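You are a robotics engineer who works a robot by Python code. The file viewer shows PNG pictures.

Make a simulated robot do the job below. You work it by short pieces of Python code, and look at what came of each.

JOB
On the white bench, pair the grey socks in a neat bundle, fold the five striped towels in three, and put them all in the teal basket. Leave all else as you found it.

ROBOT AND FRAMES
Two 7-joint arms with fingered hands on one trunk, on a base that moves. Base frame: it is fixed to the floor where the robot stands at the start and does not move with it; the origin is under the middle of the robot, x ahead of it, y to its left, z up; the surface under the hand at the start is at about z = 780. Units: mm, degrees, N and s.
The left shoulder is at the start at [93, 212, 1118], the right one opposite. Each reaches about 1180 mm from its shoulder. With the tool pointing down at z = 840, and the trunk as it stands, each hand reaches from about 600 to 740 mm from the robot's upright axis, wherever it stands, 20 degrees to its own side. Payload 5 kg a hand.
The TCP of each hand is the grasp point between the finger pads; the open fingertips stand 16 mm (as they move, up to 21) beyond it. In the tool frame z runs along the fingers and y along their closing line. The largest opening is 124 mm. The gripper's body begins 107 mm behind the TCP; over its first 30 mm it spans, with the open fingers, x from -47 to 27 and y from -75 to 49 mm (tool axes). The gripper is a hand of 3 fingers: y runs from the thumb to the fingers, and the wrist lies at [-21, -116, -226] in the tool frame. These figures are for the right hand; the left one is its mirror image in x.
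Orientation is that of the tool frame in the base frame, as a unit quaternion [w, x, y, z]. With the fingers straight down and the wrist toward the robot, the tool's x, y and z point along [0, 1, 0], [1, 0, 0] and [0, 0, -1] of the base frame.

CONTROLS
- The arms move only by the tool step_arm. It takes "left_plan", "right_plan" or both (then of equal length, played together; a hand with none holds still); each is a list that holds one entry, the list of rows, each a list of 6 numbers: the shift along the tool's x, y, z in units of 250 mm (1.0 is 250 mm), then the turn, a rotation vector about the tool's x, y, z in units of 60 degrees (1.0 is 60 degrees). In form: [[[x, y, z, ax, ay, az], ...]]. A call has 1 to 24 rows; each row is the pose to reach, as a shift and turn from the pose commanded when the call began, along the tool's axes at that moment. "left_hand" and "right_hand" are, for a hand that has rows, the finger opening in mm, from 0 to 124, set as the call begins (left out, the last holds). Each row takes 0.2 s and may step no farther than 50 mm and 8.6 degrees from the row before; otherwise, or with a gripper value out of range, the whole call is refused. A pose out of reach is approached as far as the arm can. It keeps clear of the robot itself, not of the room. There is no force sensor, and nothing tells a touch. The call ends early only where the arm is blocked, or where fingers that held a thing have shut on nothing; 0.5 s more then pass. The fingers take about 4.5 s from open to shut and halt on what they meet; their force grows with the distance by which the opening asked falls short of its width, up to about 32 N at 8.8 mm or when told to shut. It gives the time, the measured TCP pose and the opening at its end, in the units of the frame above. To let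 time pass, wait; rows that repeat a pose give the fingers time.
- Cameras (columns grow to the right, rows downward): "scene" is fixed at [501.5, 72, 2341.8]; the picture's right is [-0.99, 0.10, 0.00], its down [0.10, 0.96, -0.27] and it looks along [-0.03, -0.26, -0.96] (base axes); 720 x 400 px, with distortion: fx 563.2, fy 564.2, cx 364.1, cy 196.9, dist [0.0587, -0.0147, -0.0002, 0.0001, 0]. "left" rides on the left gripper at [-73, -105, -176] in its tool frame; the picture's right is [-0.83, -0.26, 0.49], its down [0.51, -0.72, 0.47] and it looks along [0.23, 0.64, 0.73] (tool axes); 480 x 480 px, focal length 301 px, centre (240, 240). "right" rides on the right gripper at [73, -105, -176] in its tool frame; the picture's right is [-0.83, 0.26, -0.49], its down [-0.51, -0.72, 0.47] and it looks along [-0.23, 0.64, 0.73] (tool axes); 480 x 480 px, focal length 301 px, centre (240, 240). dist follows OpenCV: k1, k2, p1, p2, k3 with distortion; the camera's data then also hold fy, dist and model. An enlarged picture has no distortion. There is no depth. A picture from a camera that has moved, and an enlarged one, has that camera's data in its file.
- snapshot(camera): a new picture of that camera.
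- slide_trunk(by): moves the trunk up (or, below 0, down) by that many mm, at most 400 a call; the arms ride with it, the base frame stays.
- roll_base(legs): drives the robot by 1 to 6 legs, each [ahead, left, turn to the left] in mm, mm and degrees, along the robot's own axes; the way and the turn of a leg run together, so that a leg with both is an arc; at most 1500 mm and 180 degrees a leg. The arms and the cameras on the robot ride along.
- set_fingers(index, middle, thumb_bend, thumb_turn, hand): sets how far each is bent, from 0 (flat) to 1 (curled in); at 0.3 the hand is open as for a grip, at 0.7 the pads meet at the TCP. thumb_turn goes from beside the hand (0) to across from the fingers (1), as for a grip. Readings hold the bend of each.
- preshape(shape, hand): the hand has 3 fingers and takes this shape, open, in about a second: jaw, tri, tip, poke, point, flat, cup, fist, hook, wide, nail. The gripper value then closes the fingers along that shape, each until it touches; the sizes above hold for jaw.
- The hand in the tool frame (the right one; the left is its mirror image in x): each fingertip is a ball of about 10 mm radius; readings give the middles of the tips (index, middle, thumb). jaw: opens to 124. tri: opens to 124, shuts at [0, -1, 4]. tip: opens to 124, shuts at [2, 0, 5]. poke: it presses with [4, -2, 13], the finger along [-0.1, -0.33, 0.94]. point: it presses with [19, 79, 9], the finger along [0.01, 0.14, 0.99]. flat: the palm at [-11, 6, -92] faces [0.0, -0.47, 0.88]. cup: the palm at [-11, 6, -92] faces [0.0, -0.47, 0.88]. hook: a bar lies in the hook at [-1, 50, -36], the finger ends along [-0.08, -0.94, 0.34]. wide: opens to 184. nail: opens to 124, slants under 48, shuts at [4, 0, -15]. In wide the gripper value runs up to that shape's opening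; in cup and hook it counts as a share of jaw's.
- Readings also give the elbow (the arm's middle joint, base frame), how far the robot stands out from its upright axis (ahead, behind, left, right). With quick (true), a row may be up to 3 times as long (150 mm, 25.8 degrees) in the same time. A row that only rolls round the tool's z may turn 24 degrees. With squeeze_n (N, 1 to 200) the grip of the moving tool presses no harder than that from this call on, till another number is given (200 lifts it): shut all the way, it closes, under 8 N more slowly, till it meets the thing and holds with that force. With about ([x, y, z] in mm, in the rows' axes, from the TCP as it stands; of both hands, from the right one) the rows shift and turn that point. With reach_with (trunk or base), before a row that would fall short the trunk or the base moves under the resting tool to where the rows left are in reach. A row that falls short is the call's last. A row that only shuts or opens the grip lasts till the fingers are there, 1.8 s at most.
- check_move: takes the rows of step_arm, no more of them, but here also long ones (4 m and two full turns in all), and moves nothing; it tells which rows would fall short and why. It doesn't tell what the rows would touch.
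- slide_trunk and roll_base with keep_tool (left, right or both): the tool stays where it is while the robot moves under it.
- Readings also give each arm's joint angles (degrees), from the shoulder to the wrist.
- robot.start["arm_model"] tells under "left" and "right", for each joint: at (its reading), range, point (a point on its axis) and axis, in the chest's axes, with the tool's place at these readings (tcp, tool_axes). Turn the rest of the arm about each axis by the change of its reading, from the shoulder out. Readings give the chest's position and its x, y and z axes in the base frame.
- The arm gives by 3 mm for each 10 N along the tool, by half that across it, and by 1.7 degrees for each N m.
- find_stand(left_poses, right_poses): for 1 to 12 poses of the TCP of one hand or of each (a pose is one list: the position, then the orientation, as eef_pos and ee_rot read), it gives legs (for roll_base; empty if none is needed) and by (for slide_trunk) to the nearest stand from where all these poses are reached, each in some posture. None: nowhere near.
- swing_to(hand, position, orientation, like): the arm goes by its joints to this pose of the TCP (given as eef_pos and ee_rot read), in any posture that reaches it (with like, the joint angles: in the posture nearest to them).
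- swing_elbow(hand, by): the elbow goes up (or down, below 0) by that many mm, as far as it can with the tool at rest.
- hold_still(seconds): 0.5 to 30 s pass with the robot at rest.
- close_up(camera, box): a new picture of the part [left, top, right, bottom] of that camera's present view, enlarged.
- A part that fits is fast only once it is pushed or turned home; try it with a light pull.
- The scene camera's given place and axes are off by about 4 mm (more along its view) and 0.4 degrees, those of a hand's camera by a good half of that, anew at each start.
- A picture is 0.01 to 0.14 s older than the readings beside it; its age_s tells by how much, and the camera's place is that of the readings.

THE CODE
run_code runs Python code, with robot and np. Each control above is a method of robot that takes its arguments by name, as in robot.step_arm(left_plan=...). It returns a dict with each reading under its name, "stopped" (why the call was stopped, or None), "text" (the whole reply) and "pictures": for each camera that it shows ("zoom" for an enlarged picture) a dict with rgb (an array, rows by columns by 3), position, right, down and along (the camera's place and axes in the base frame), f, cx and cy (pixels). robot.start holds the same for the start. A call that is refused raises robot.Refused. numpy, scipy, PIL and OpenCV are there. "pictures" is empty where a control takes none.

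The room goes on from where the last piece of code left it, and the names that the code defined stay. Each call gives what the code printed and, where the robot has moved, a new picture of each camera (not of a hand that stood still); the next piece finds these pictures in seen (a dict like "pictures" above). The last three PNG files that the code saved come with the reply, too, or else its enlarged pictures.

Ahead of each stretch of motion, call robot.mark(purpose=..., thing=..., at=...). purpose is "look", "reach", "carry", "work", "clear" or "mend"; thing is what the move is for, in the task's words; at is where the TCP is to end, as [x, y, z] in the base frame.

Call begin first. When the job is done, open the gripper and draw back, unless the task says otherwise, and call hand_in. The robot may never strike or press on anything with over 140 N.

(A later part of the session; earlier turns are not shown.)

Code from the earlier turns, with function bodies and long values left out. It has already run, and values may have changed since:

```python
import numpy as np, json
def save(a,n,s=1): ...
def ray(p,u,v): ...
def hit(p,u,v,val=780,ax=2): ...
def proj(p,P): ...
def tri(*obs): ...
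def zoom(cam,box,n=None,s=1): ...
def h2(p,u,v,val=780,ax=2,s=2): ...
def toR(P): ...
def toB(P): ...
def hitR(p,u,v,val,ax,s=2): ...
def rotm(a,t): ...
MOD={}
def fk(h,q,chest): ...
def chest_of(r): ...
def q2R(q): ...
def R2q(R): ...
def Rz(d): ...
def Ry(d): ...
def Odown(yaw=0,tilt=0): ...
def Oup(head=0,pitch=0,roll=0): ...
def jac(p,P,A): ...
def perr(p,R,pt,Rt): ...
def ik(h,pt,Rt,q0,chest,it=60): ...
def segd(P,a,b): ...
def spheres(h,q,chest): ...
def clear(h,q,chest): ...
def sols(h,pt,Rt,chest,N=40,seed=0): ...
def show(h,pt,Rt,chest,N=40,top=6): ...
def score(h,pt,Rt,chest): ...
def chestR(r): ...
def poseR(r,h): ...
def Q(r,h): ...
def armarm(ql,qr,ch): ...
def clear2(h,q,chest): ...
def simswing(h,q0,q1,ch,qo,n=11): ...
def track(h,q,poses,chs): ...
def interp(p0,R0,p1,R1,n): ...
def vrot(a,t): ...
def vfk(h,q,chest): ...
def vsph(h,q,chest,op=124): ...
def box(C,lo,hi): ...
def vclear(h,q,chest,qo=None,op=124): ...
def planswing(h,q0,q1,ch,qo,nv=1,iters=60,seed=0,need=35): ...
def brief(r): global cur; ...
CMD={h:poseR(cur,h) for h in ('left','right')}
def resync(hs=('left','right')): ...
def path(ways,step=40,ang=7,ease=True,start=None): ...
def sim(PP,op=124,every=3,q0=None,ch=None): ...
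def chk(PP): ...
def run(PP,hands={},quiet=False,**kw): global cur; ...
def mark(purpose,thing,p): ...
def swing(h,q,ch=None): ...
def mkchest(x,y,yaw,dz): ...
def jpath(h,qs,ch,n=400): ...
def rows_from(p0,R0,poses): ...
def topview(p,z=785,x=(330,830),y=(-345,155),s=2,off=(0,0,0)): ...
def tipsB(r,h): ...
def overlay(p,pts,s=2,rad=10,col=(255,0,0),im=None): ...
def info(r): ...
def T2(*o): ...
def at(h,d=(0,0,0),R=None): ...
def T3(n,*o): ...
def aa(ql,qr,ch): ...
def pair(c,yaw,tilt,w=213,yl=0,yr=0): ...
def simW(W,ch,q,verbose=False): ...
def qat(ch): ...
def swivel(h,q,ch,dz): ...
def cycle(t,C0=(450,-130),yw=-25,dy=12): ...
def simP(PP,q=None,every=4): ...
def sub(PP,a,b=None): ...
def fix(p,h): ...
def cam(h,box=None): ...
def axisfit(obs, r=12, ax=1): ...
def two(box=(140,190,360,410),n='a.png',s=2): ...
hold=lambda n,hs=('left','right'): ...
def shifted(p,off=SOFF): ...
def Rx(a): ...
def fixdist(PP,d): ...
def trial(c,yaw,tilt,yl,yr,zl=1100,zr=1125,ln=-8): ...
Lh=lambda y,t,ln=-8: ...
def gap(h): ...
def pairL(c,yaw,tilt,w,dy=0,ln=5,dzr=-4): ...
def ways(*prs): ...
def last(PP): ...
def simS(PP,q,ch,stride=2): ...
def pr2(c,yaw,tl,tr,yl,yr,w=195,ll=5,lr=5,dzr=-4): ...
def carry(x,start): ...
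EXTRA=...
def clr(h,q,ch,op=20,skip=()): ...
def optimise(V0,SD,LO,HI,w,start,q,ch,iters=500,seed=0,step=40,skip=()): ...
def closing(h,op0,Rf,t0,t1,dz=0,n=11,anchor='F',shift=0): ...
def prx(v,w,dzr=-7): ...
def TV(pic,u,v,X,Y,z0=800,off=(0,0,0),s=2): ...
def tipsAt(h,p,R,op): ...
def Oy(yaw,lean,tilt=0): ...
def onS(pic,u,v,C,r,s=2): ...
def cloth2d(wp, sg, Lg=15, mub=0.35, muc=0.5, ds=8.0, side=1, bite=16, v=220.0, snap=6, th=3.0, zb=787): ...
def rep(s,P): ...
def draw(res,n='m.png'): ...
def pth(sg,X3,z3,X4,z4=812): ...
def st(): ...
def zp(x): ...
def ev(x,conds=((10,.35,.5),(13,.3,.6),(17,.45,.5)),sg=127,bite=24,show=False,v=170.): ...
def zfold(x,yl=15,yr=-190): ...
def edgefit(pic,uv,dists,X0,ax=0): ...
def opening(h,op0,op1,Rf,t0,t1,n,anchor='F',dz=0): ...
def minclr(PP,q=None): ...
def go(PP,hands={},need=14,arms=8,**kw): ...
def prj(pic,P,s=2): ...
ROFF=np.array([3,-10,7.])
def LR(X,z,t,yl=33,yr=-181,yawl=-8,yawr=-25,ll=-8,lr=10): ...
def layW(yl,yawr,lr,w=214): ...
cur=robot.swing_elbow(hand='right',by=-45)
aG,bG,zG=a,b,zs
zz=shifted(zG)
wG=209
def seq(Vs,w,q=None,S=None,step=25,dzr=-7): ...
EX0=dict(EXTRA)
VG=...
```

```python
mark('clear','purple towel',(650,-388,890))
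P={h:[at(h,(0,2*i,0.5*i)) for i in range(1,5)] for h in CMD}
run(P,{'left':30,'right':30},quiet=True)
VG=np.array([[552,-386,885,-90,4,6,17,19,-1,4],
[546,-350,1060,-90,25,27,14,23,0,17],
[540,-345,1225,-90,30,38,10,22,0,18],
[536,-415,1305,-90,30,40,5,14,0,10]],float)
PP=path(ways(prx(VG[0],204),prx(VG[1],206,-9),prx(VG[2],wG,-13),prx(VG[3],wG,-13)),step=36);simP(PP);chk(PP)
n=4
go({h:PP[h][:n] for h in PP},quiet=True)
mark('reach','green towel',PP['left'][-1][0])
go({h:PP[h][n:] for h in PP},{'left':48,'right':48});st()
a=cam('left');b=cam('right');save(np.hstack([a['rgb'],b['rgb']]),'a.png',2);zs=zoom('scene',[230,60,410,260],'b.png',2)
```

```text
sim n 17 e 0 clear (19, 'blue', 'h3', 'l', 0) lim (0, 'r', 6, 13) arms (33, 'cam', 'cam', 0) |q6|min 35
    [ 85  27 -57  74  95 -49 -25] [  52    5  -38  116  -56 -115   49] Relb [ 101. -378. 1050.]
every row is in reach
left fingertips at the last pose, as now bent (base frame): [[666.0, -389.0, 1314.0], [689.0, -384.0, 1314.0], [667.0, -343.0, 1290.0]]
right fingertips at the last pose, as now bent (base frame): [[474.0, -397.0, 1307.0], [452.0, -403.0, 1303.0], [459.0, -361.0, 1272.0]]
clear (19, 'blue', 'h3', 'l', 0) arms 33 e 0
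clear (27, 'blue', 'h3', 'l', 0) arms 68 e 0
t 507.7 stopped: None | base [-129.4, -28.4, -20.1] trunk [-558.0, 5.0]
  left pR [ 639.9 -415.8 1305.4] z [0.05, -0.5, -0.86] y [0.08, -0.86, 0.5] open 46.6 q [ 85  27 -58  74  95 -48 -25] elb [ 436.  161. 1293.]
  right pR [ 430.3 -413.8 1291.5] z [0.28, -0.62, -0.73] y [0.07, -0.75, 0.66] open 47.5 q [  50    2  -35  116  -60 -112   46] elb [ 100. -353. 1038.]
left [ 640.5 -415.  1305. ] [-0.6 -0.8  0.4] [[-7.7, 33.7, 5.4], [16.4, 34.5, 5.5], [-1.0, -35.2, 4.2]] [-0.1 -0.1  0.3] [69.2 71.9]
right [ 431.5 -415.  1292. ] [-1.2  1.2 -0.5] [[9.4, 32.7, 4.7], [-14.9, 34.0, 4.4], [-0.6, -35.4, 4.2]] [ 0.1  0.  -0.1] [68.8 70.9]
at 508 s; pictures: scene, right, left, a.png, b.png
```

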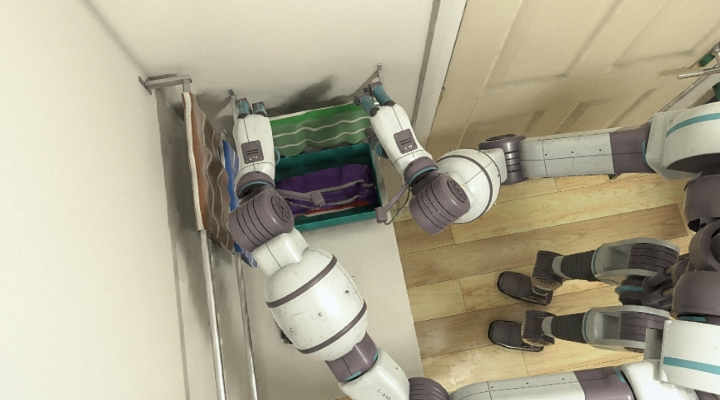

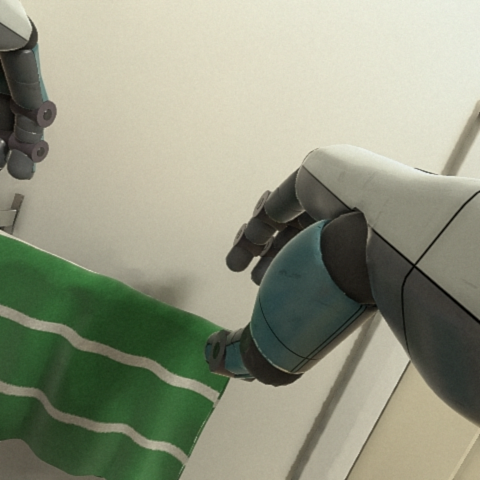

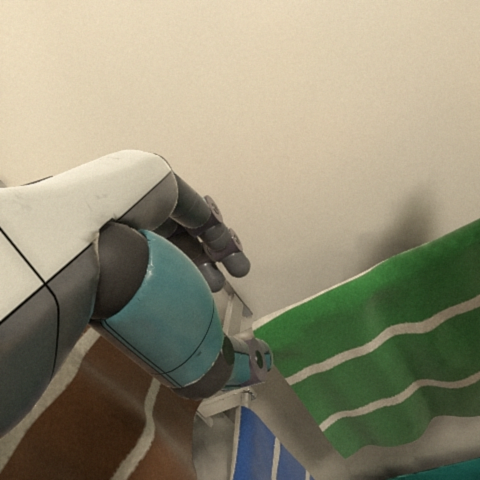

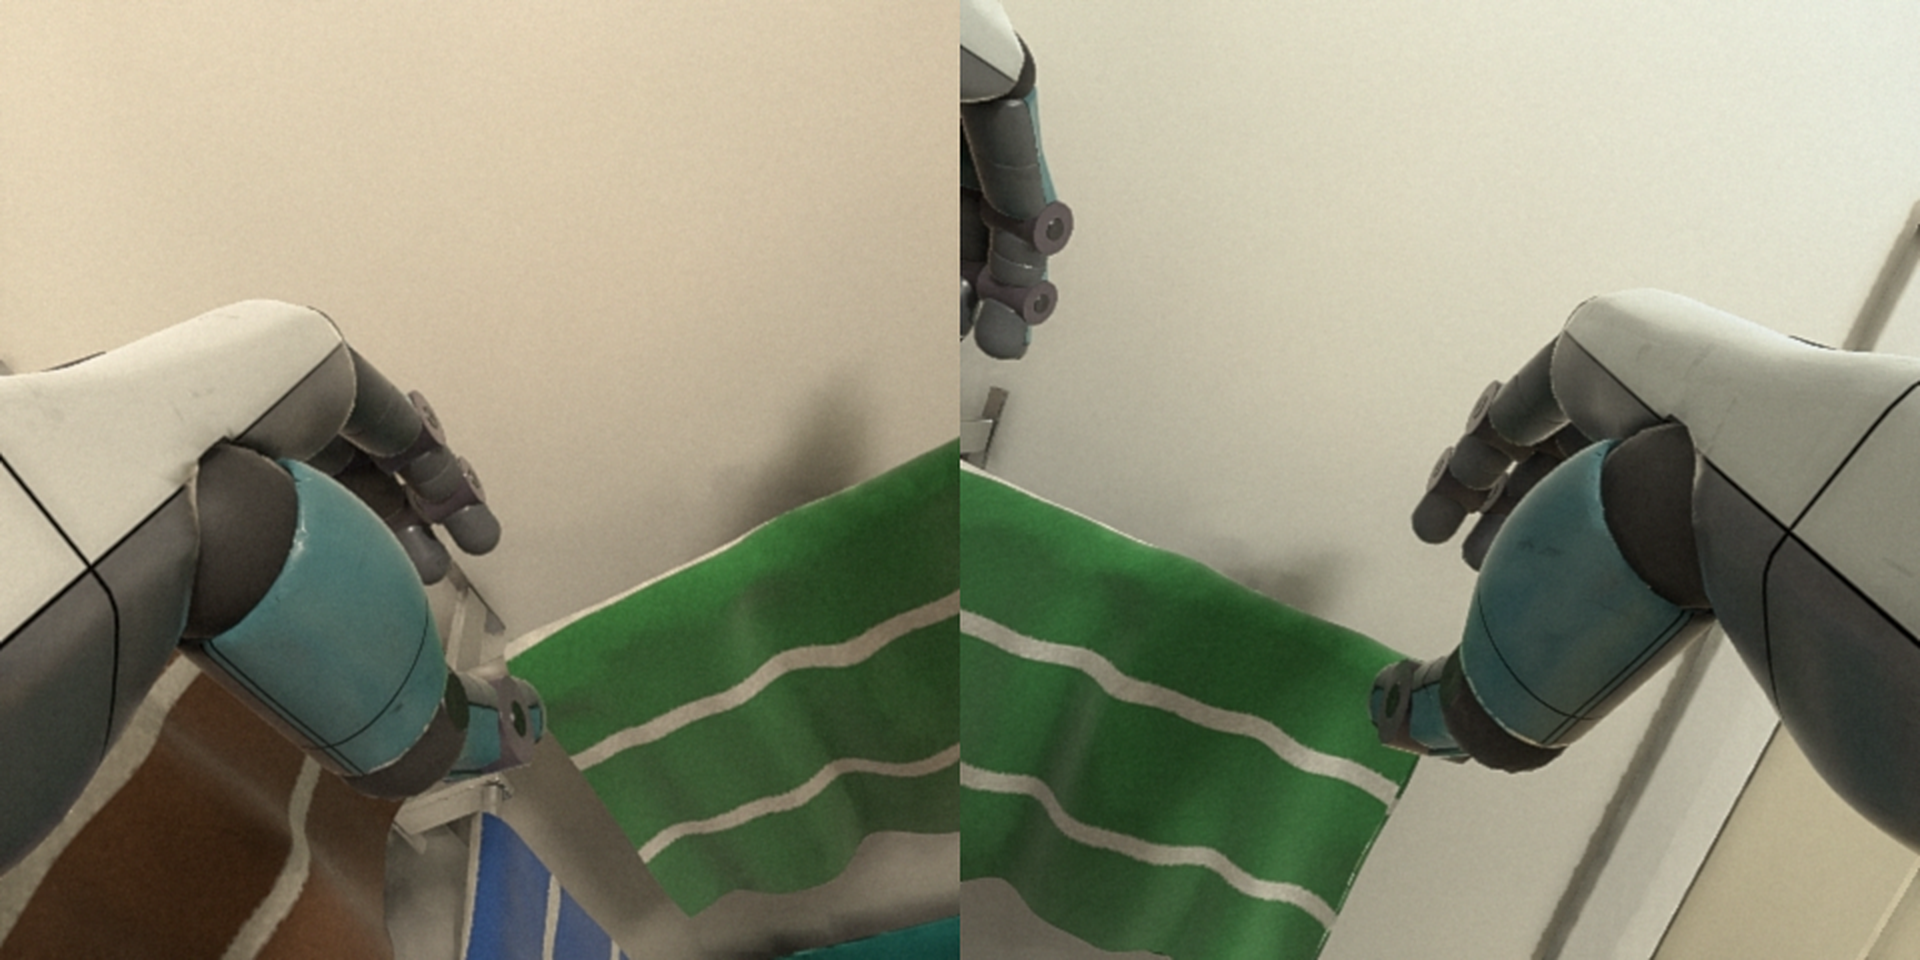

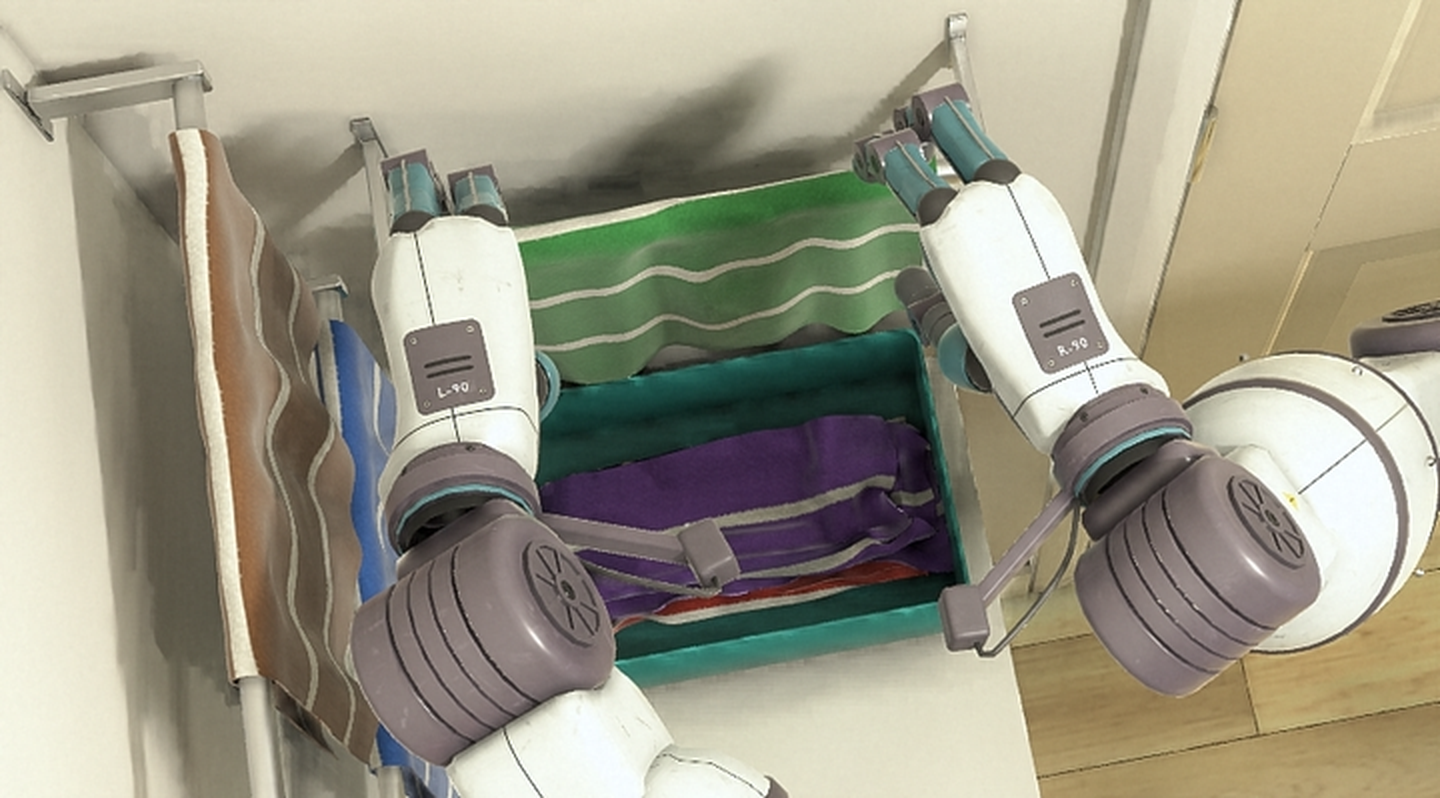

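```python
from scipy.optimize import least_squares
def railfit(obs,x0,axis=0,r=8.5):
    e=np.eye(3)[axis];oth=[i for i in range(3) if i!=axis]
    def res(x):
        C=np.zeros(3);C[oth]=x;out=[]
        for pic,u,v,*sg in obs:
            o,d=ray(pic,u/2,v/2);o=toR(o);d=toR(d);n=np.cross(d,e);n/=np.linalg.norm(n)
            if n[2]<0:n=-n
            out.append(n@(o-C)-(sg[0] if sg else 1)*r)
        return out
    s=least_squares(res,x0);print(np.round(s.x,1),np.round(s.fun,1));return s.x
gl=railfit([(aG,316,126),(aG,380,62),(a,510,643),(a,640,588)],[-460,1250])
gr=railfit([(bG,600,178),(bG,727,207),(b,340,612),(b,430,655)],[-460,1236])
T3('s2',(aG,383,272),(a,575,763));T3('s1',(aG,452,413),(a,643,855));T3('c',(aG,512,524),(a,693,916));T3('top',(aG,316,128),(a,506,660))
print(np.round(hitR(a,506,655,gl[1]+8,2)),np.round(hitR(bG,727,207,gr[0]+3,1)),np.round(hitR(b,435,797,gr[0]+8,1)),np.round(hitR(b,458,757,gr[0]+8,1)))
```

```text
[-455.8 1246.7] [-0.5  0.5  0.9 -0.8]
[-461.9 1233.3] [ 0.2 -0.2  0.5 -0.5]
s2             [ 666.1 -447.4 1188.4] [1.3, 1.3]
s1             [ 667.1 -443.1 1120.3] [1.1, 1.1]
c              [ 668.1 -444.5 1061.4] [1.0, 1.0]
top            [ 663.5 -452.3 1253.6] [0.9, 0.9]
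[ 664. -454. 1255.] [ 406. -459. 1241.] [ 410. -454. 1186.] [ 408. -454. 1208.]
at 508 s; pictures: none, as the robot has not moved
```

```python
EXTRA.pop('green',None)
RGl,RGr=CMD['left'][1],CMD['right'][1]
GL=np.array([638,gl[0],gl[1]]);GR=np.array([434,gr[0],gr[1]])
pl=GL-3*RGl[:,2];pr=GR-2.5*RGr[:,2]
PP=path({'left':[(pl-30*RGl[:,2],RGl),(pl,RGl)],'right':[(pr-30*RGr[:,2]+[4,0,0],RGr),(pr,RGr)]},step=18);simP(PP)
mark('reach','green towel',pl)
go(PP);a,b=two(n='b.png')
run(hold(8),{'left':0,'right':0},squeeze_n=8);st()
a,b=two()
```

```text
sim n 7 e 0 clear (27, 'brown', 'fore0', 'l', 5) lim (3, 'r', 6, 0) arms (72, 'cam', 'cam', 6) |q6|min 45
    [ 82  23 -59  71  94 -45 -28] [  44    6  -33  115  -56 -106   52] Relb [  54. -374. 1009.]
clear (27, 'brown', 'fore0', 'l', 5) arms 72 e 0
t 509.5 stopped: None | base [-129.4, -28.3, -20.1] trunk [-558.0, 5.0]
  left pR [ 637.2 -454.5 1250.7] z [0.05, -0.5, -0.86] y [0.08, -0.86, 0.5] open 46.6 q [ 82  23 -58  71  93 -45 -27] elb [ 429.  131. 1267.]
  right pR [ 432.  -458.7 1235.5] z [0.28, -0.62, -0.73] y [0.07, -0.74, 0.66] open 47.5 q [  45    7  -33  115  -56 -107   53] elb [  54. -376. 1010.]
t 513.0 stopped: None | base [-129.4, -28.4, -20.1] trunk [-558.0, 5.0]
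  left pR [ 636.5 -455.8 1252.1] z [0.05, -0.5, -0.86] y [0.08, -0.86, 0.5] open 5.9 q [ 82  23 -58  71  93 -45 -27] elb [ 430.  130. 1267.]
  right pR [ 431.3 -460.  1235.9] z [0.29, -0.62, -0.73] y [0.07, -0.74, 0.67] open 7.7 q [  45    7  -33  115  -56 -107   53] elb [  54. -376. 1010.]
left [ 637.9 -454.3 1249.3] [-1.4 -1.5  2.8] [[-8.5, 16.1, 5.9], [16.3, 19.5, 5.8], [-0.3, -15.0, 3.2]] [-0.1 -0.2  0.2] [32.3 38.4]
right [ 433.3 -460.3 1235.1] [-1.9  0.3  0.8] [[7.8, 19.0, 6.6], [-16.3, 16.7, 5.7], [0.8, -15.3, 3.7]] [ 0.  -0.1 -0.1] [35.1 36.3]
at 513 s; pictures: scene, right, left, b.png, a.png
```

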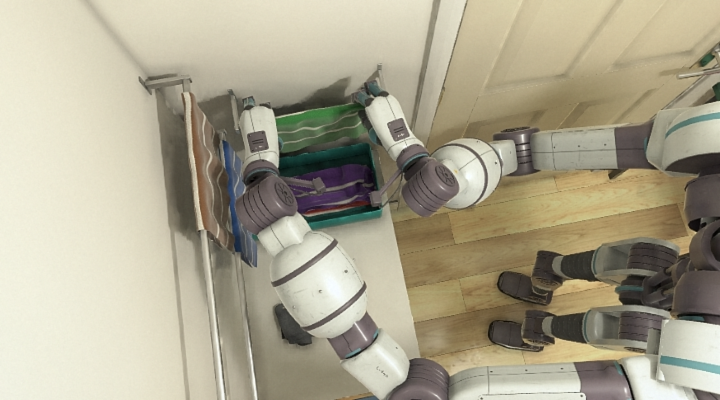

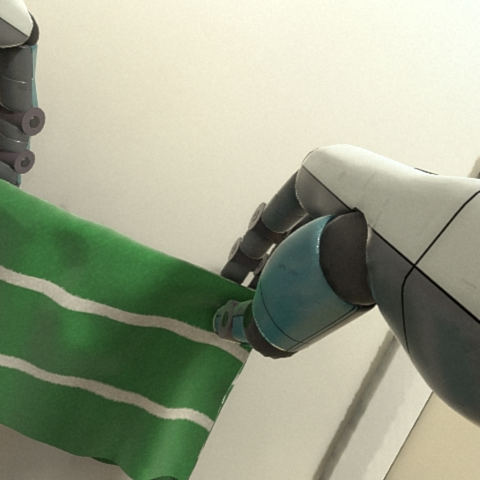

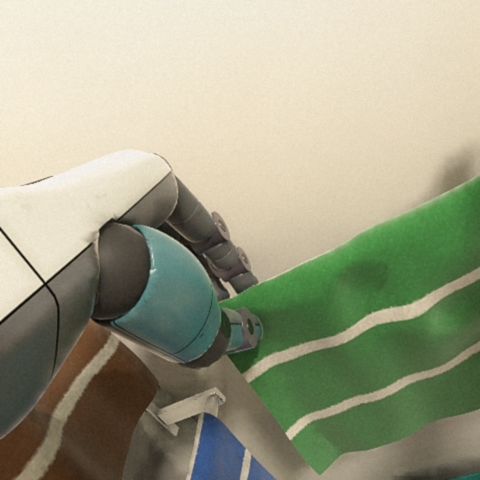

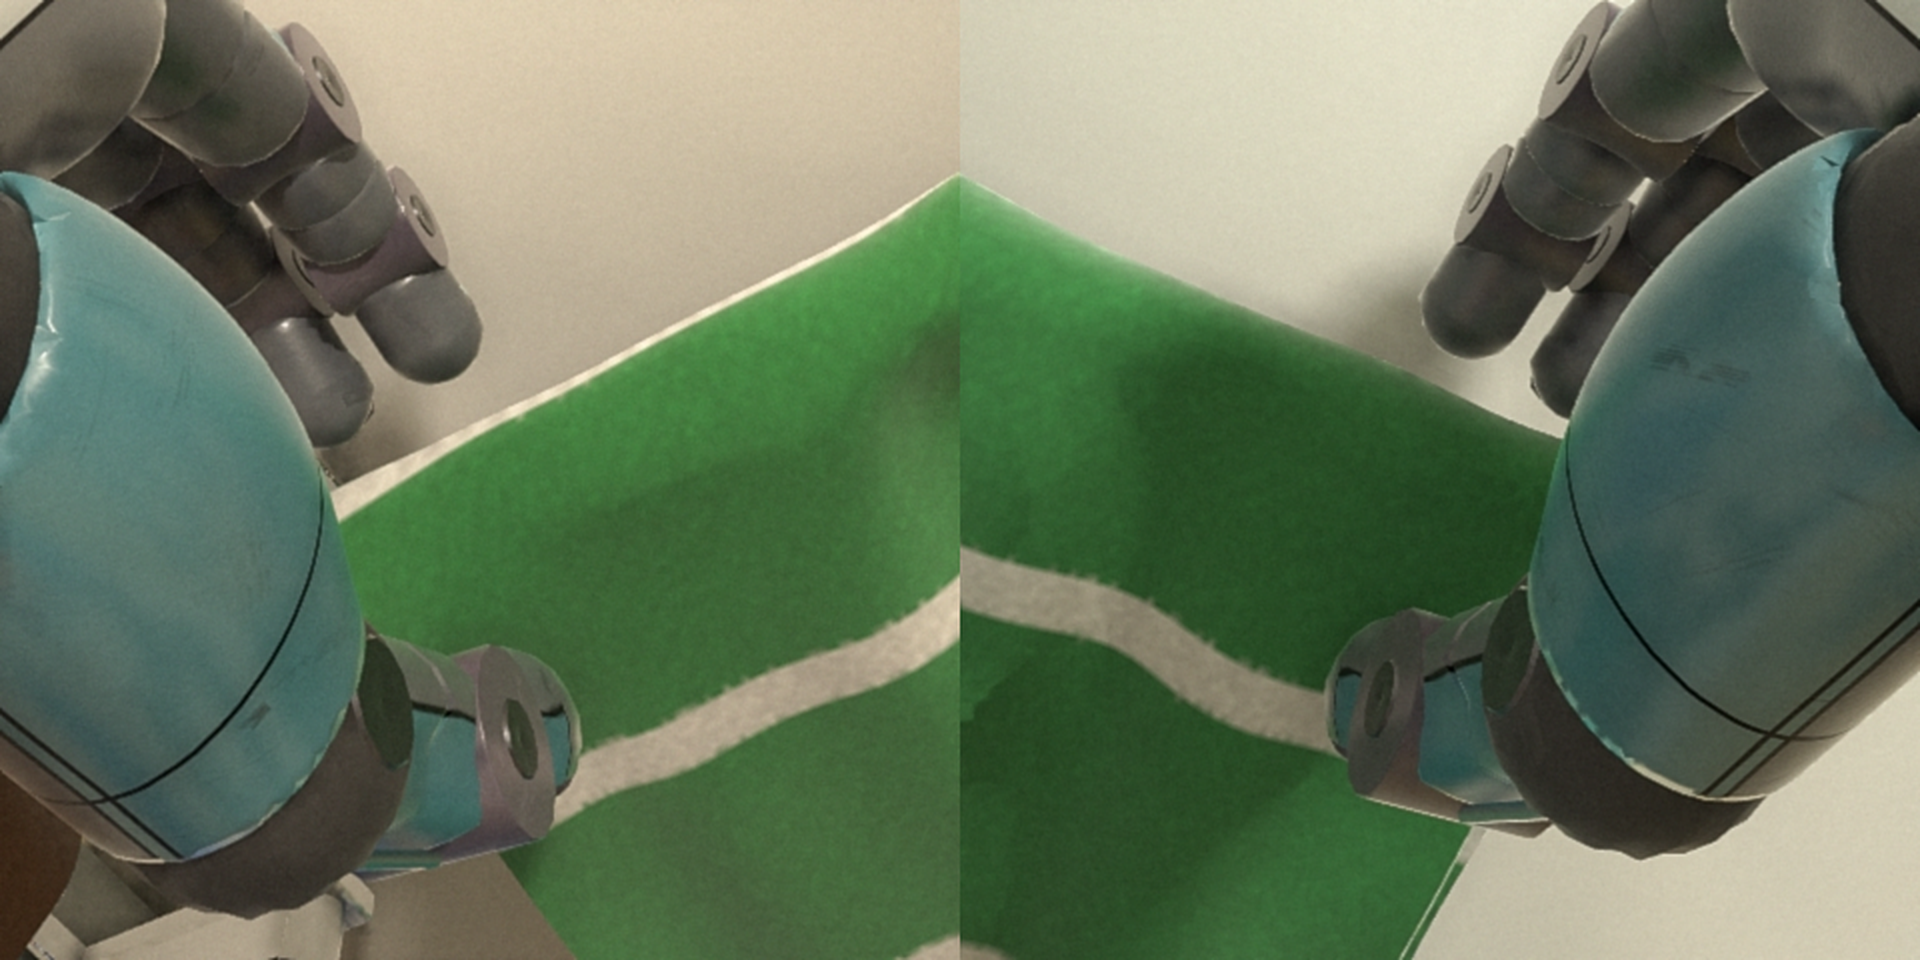

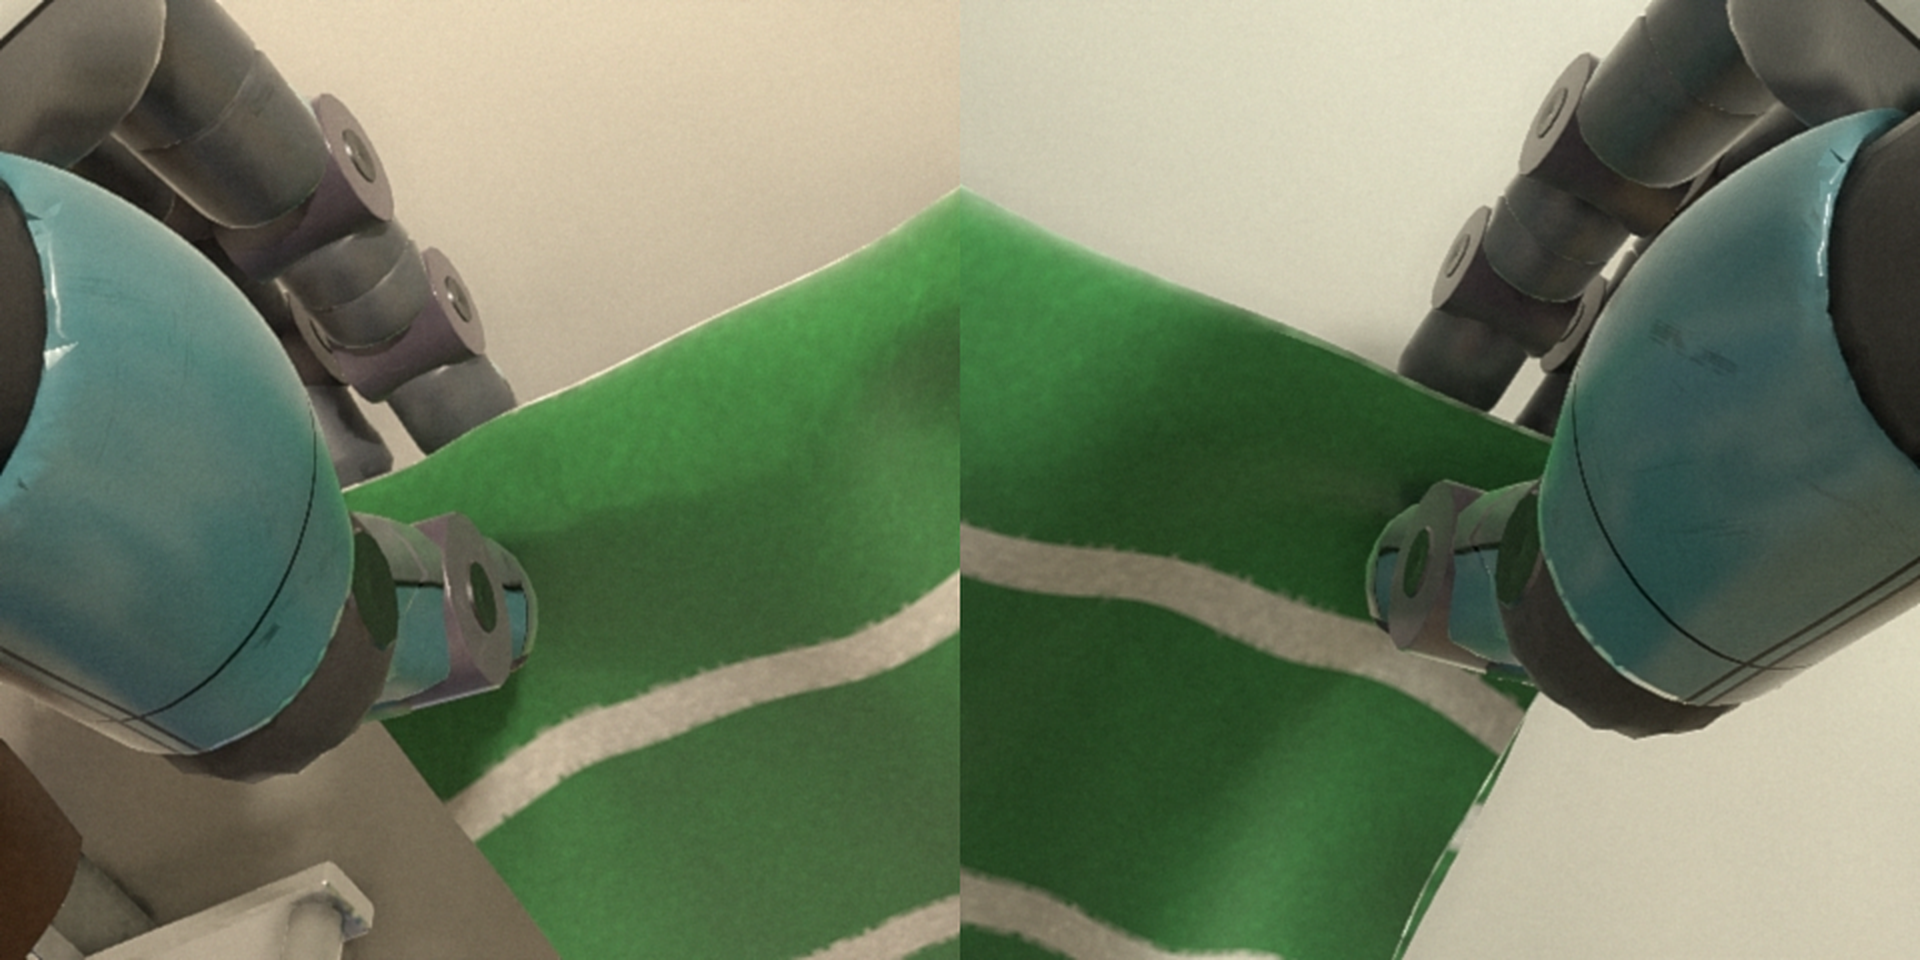

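```python
mark('work','green towel',GL+[0,58,26])
PP={'left':[(pl-d*RGl[:,2],RGl) for d in (3,7,11,15,19,24)]+[(GL+[0,y,z],RGl) for y,z in((22,25),(34,27),(46,27),(55,26),(58,26))],
    'right':[(pr-d*RGr[:,2]*[0,1,1]/.96,RGr) for d in (3,7,11,15,19,24)]+[(GR+[0,y,z],RGr) for y,z in((25,22),(35,25),(47,26),(56,26),(60,26))]}
go(PP);st()
a=cam('left');b=cam('right');save(np.hstack([a['rgb'],b['rgb']]),'a.png',2);sg=zoom('scene',[230,60,410,170],'b.png',2)
```

```text
clear (27, 'brown', 'fore0', 'l', 0) arms 72 e 0
t 515.5 stopped: None | base [-129.4, -28.4, -20.1] trunk [-558.0, 5.0]
  left pR [ 638.  -397.6 1274.8] z [0.05, -0.5, -0.86] y [0.07, -0.86, 0.5] open 0.0 q [ 82  29 -57  77  95 -47 -26] elb [ 431.  182. 1272.]
  right pR [ 432.9 -400.  1259.9] z [0.29, -0.63, -0.73] y [0.07, -0.74, 0.67] open 4.8 q [  47    2  -38  115  -61 -112   50] elb [  85. -346. 1021.]
left [ 638.  -397.8 1272.7] [-0.   0.2  2.1] [[-8.9, 8.7, 5.0], [16.0, 11.0, 4.0], [-0.3, -8.9, 3.1]] [-0.2 -0.3 -0.3] [19.7 25.7]
right [ 434.  -401.9 1259.3] [-1.1  1.9  0.6] [[7.6, 12.4, 3.3], [-16.5, 8.2, 4.5], [0.6, -6.6, 2.4]] [-0.1 -0.1 -0.1] [20.3 22.7]
at 517 s; pictures: scene, right, left, a.png, b.png
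```

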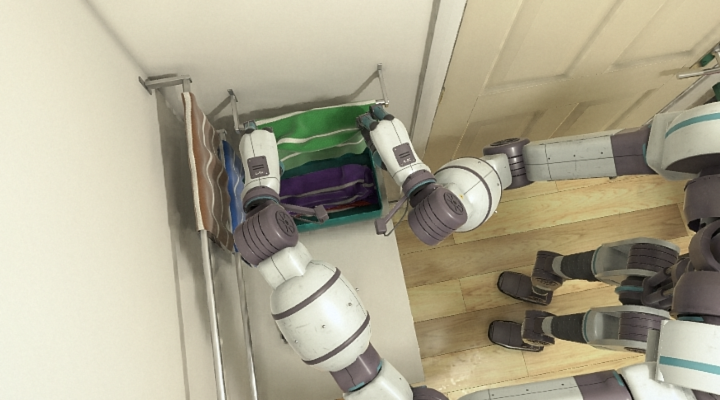

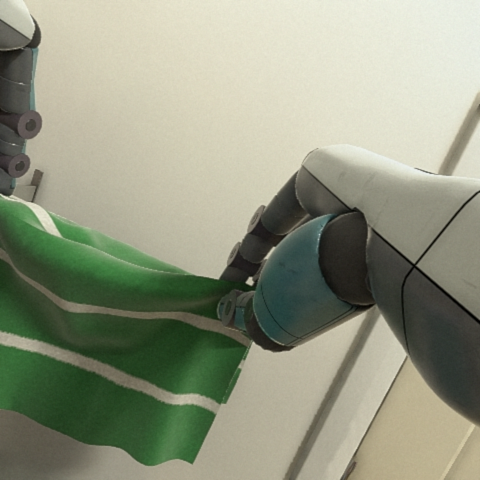

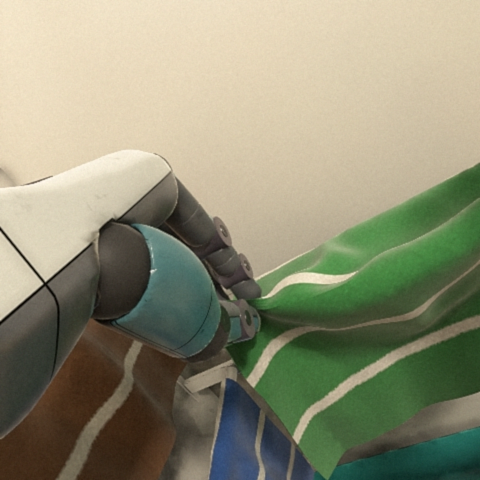

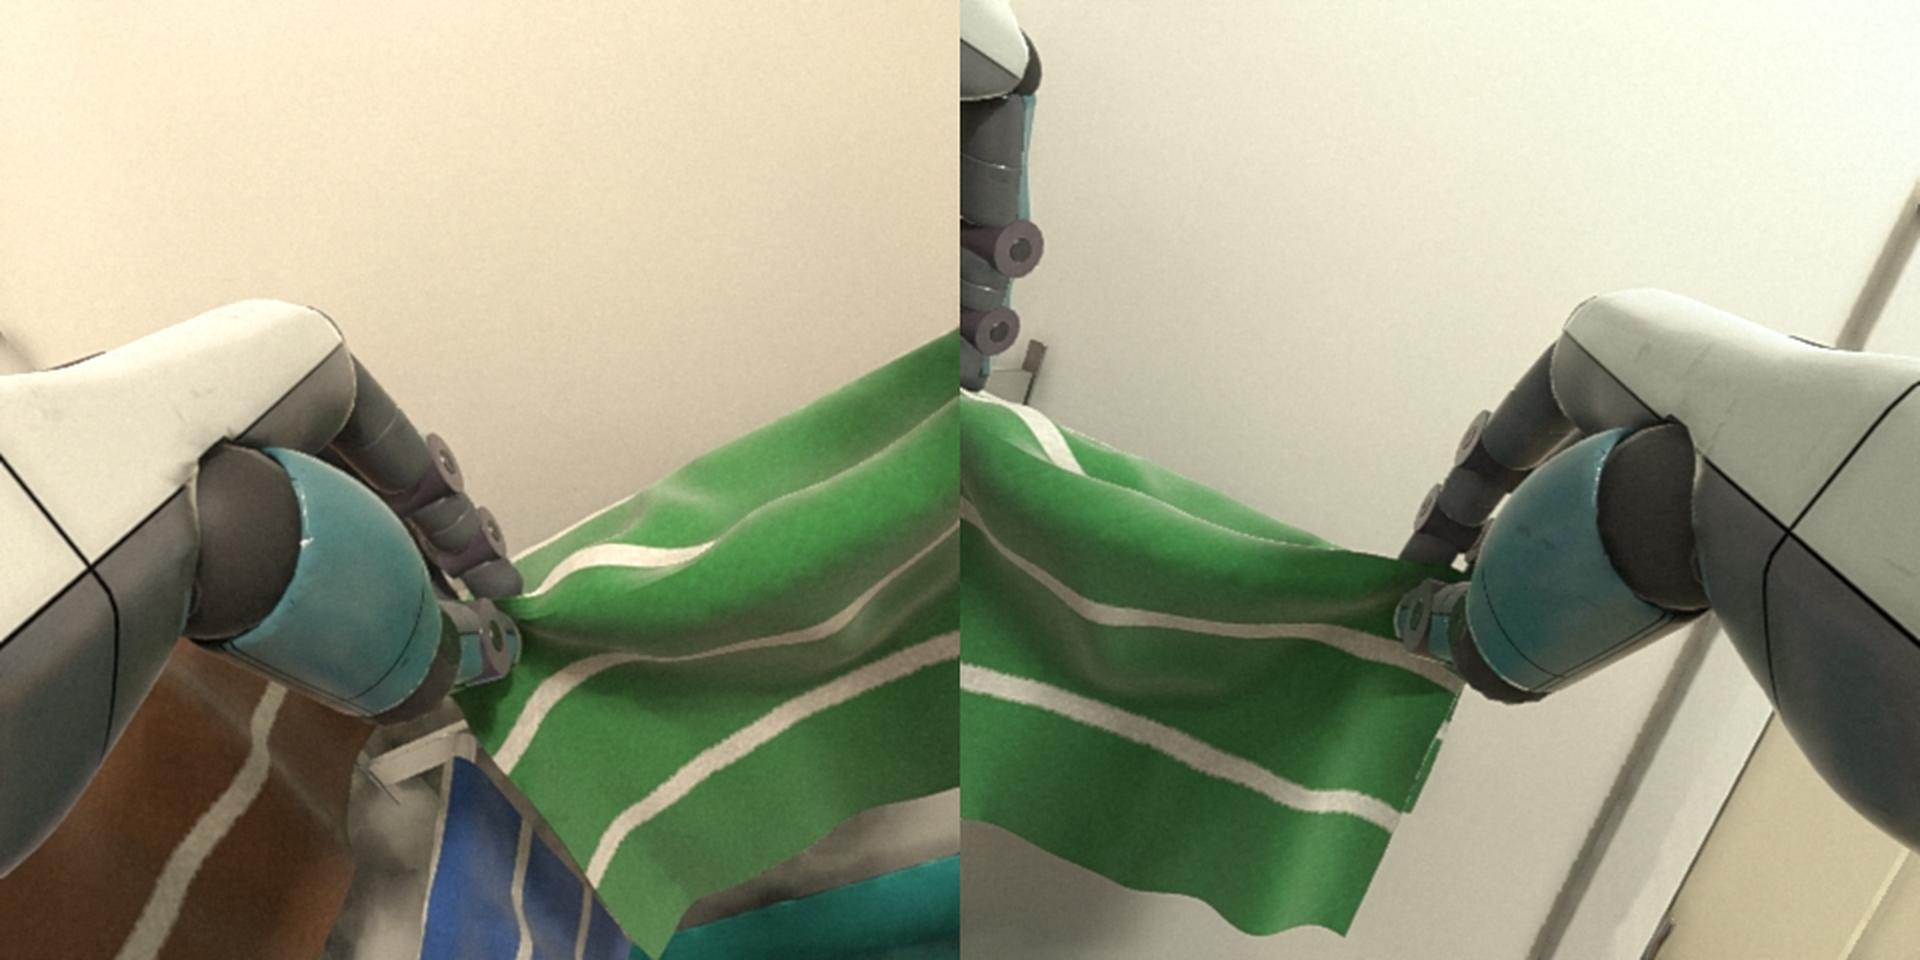

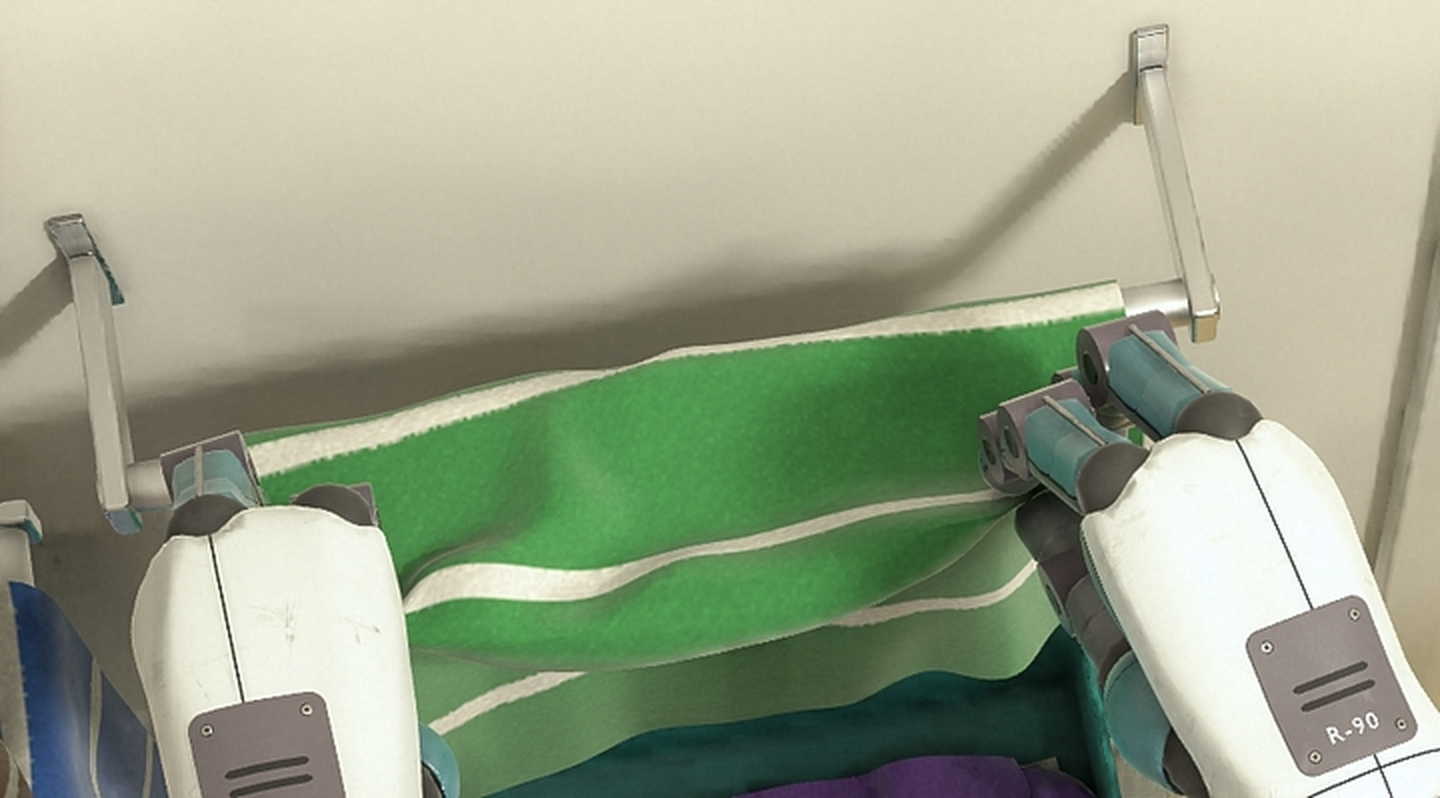

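```python
mark('reach','green towel',pr)
c=CMD['right'][0]
pr2_=pr+[-3,0,0]
PP={'right':[(c+[0,0,z],RGr) for z in (0,1,3,6,9)]+path({'right':[(GR+[0,32,34],RGr),(pr2_-16*RGr[:,2]*[0,1,1],RGr)]},start={'right':(c+[0,0,9],RGr)},step=12)['right']}
go(PP,{'right':48});st()
a=cam('left');b=cam('right');save(np.hstack([a['rgb'],b['rgb']]),'a.png',2);sg=zoom('scene',[230,60,410,170],'b.png',2)
```

```text
clear (66, 'railG', 'h3', 'r', 11) arms 66 e 0
t 520.7 stopped: None | base [-129.4, -28.4, -20.1] trunk [-558.0, 5.0]
  left pR [ 637.8 -398.3 1274.1] z [0.05, -0.5, -0.86] y [0.07, -0.86, 0.5] open 0.0 q [ 82  29 -57  77  95 -47 -27] elb [ 432.  181. 1272.]
  right pR [ 429.4 -448.3 1246.8] z [0.29, -0.62, -0.73] y [0.07, -0.74, 0.67] open 48.6 q [  45    6  -34  116  -57 -108   51] elb [  61. -370. 1013.]
left [ 638.  -397.8 1272.7] [-0.2 -0.4  1.4] [[-8.9, 8.7, 5.0], [16.0, 11.0, 4.0], [-0.3, -8.9, 3.1]] [-0.1 -0.3 -0.3] [19.7 25.7]
right [ 430.3 -450.3 1246.7] [-0.9  2.1  0.1] [[8.6, 34.2, 4.4], [-16.3, 34.6, 4.9], [0.2, -35.6, 3.6]] [ 0.  -0.1 -0.1] [70.3 72.1]
at 522 s; pictures: scene, right, a.png, b.png
```

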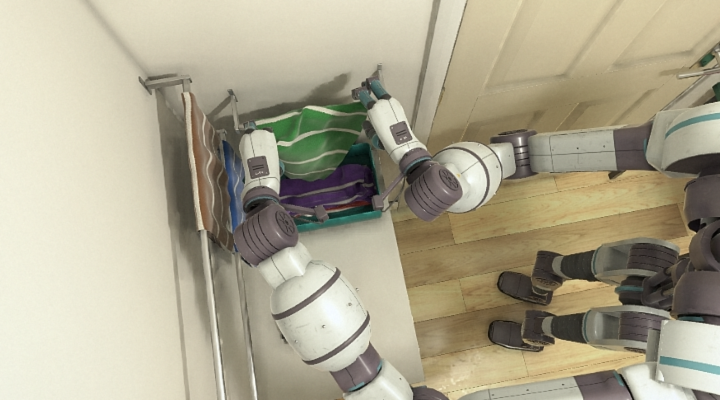

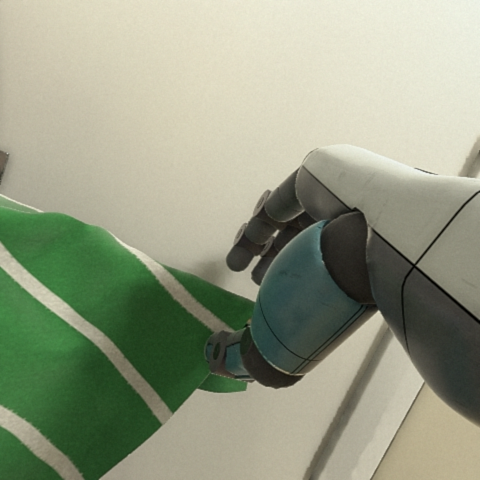

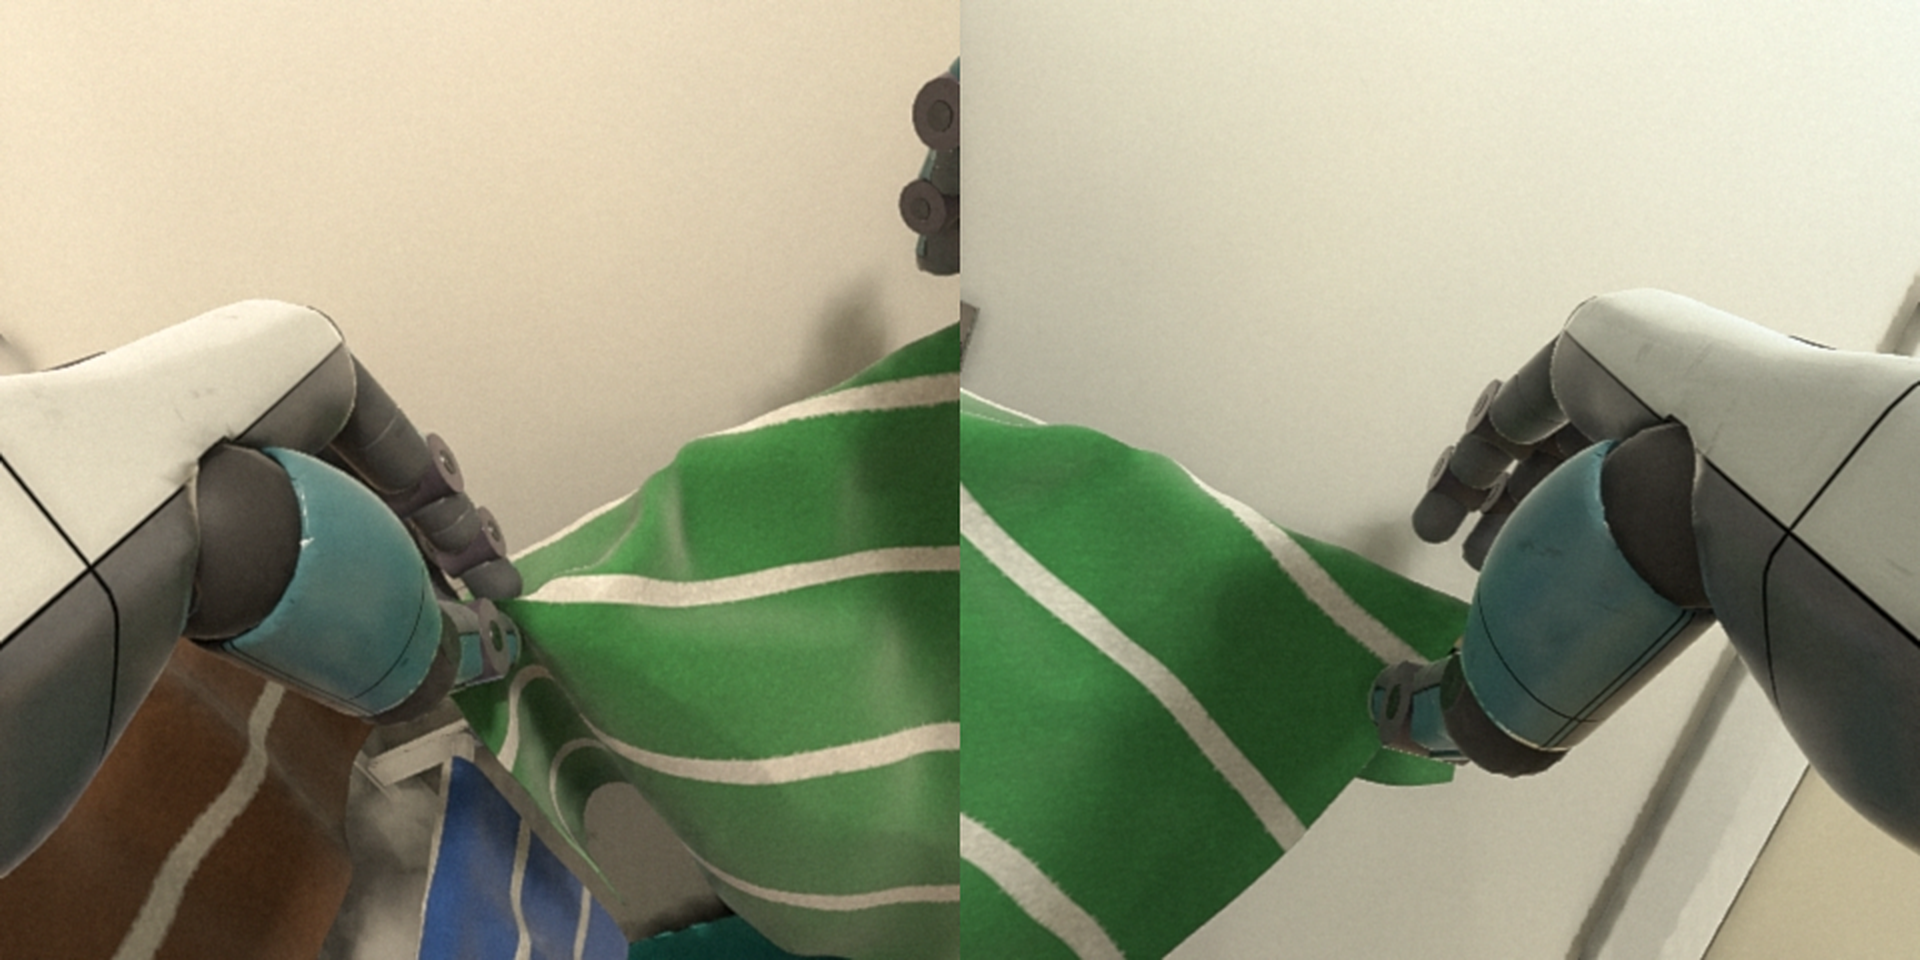

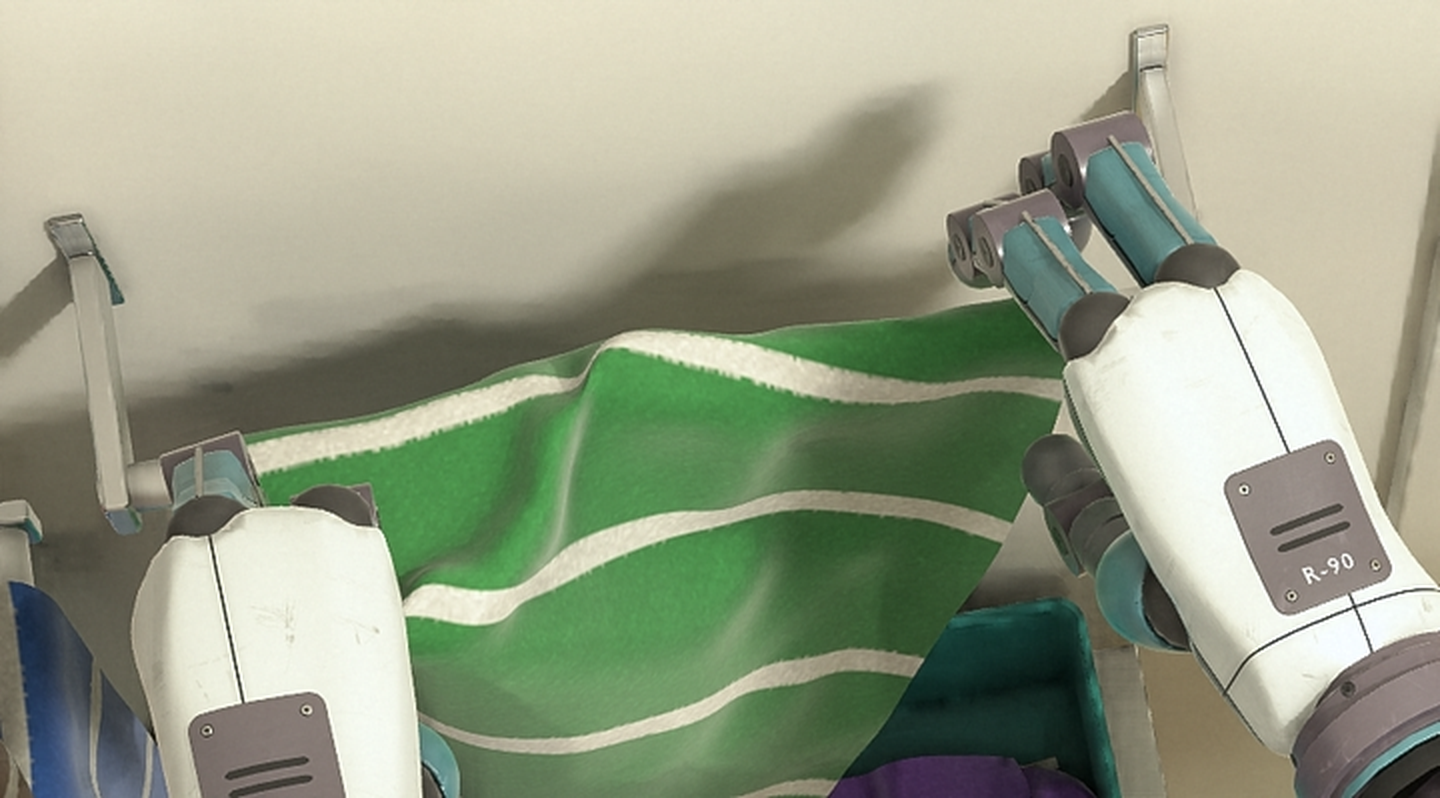

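```python
for uv in [(280,517),(330,562),(390,615),(440,650),(335,840),(410,757),(400,775),(490,780)]: print(uv,np.round(hitR(b,*uv,-453,1)),np.round(hitR(b,*uv,-470,1)))
zz=shifted(sg)
for uv in [(900,392),(1000,385),(1060,390),(1005,532)]: print(uv,np.round(hitR(zz,*uv,-449,1)))
T3('s3 end',(shifted(b,ROFF),335,840),(zz,1005,532))
b2=cam('right',[120,220,320,420]);save(b2['rgb'],'a.png',2)
```

```text
(280, 517) [ 507. -453. 1243.] [ 513. -470. 1237.]
(330, 562) [ 484. -453. 1235.] [ 488. -470. 1228.]
(390, 615) [ 456. -453. 1226.] [ 458. -470. 1218.]
(440, 650) [ 434. -453. 1221.] [ 434. -470. 1213.]
(335, 840) [ 442. -453. 1132.] [ 442. -470. 1118.]
(410, 757) [ 428. -453. 1177.] [ 427. -470. 1166.]
(400, 775) [ 429. -453. 1169.] [ 428. -470. 1157.]
(490, 780) [ 398. -453. 1182.] [ 394. -470. 1172.]
(900, 392) [ 470. -449. 1256.]
(1000, 385) [ 441. -449. 1250.]
(1060, 390) [ 424. -449. 1239.]
(1005, 532) [ 441. -449. 1136.]
s3 end         [ 443.5 -439.4 1160.2] [1.0, 1.0]
at 522 s; pictures: a.png
```

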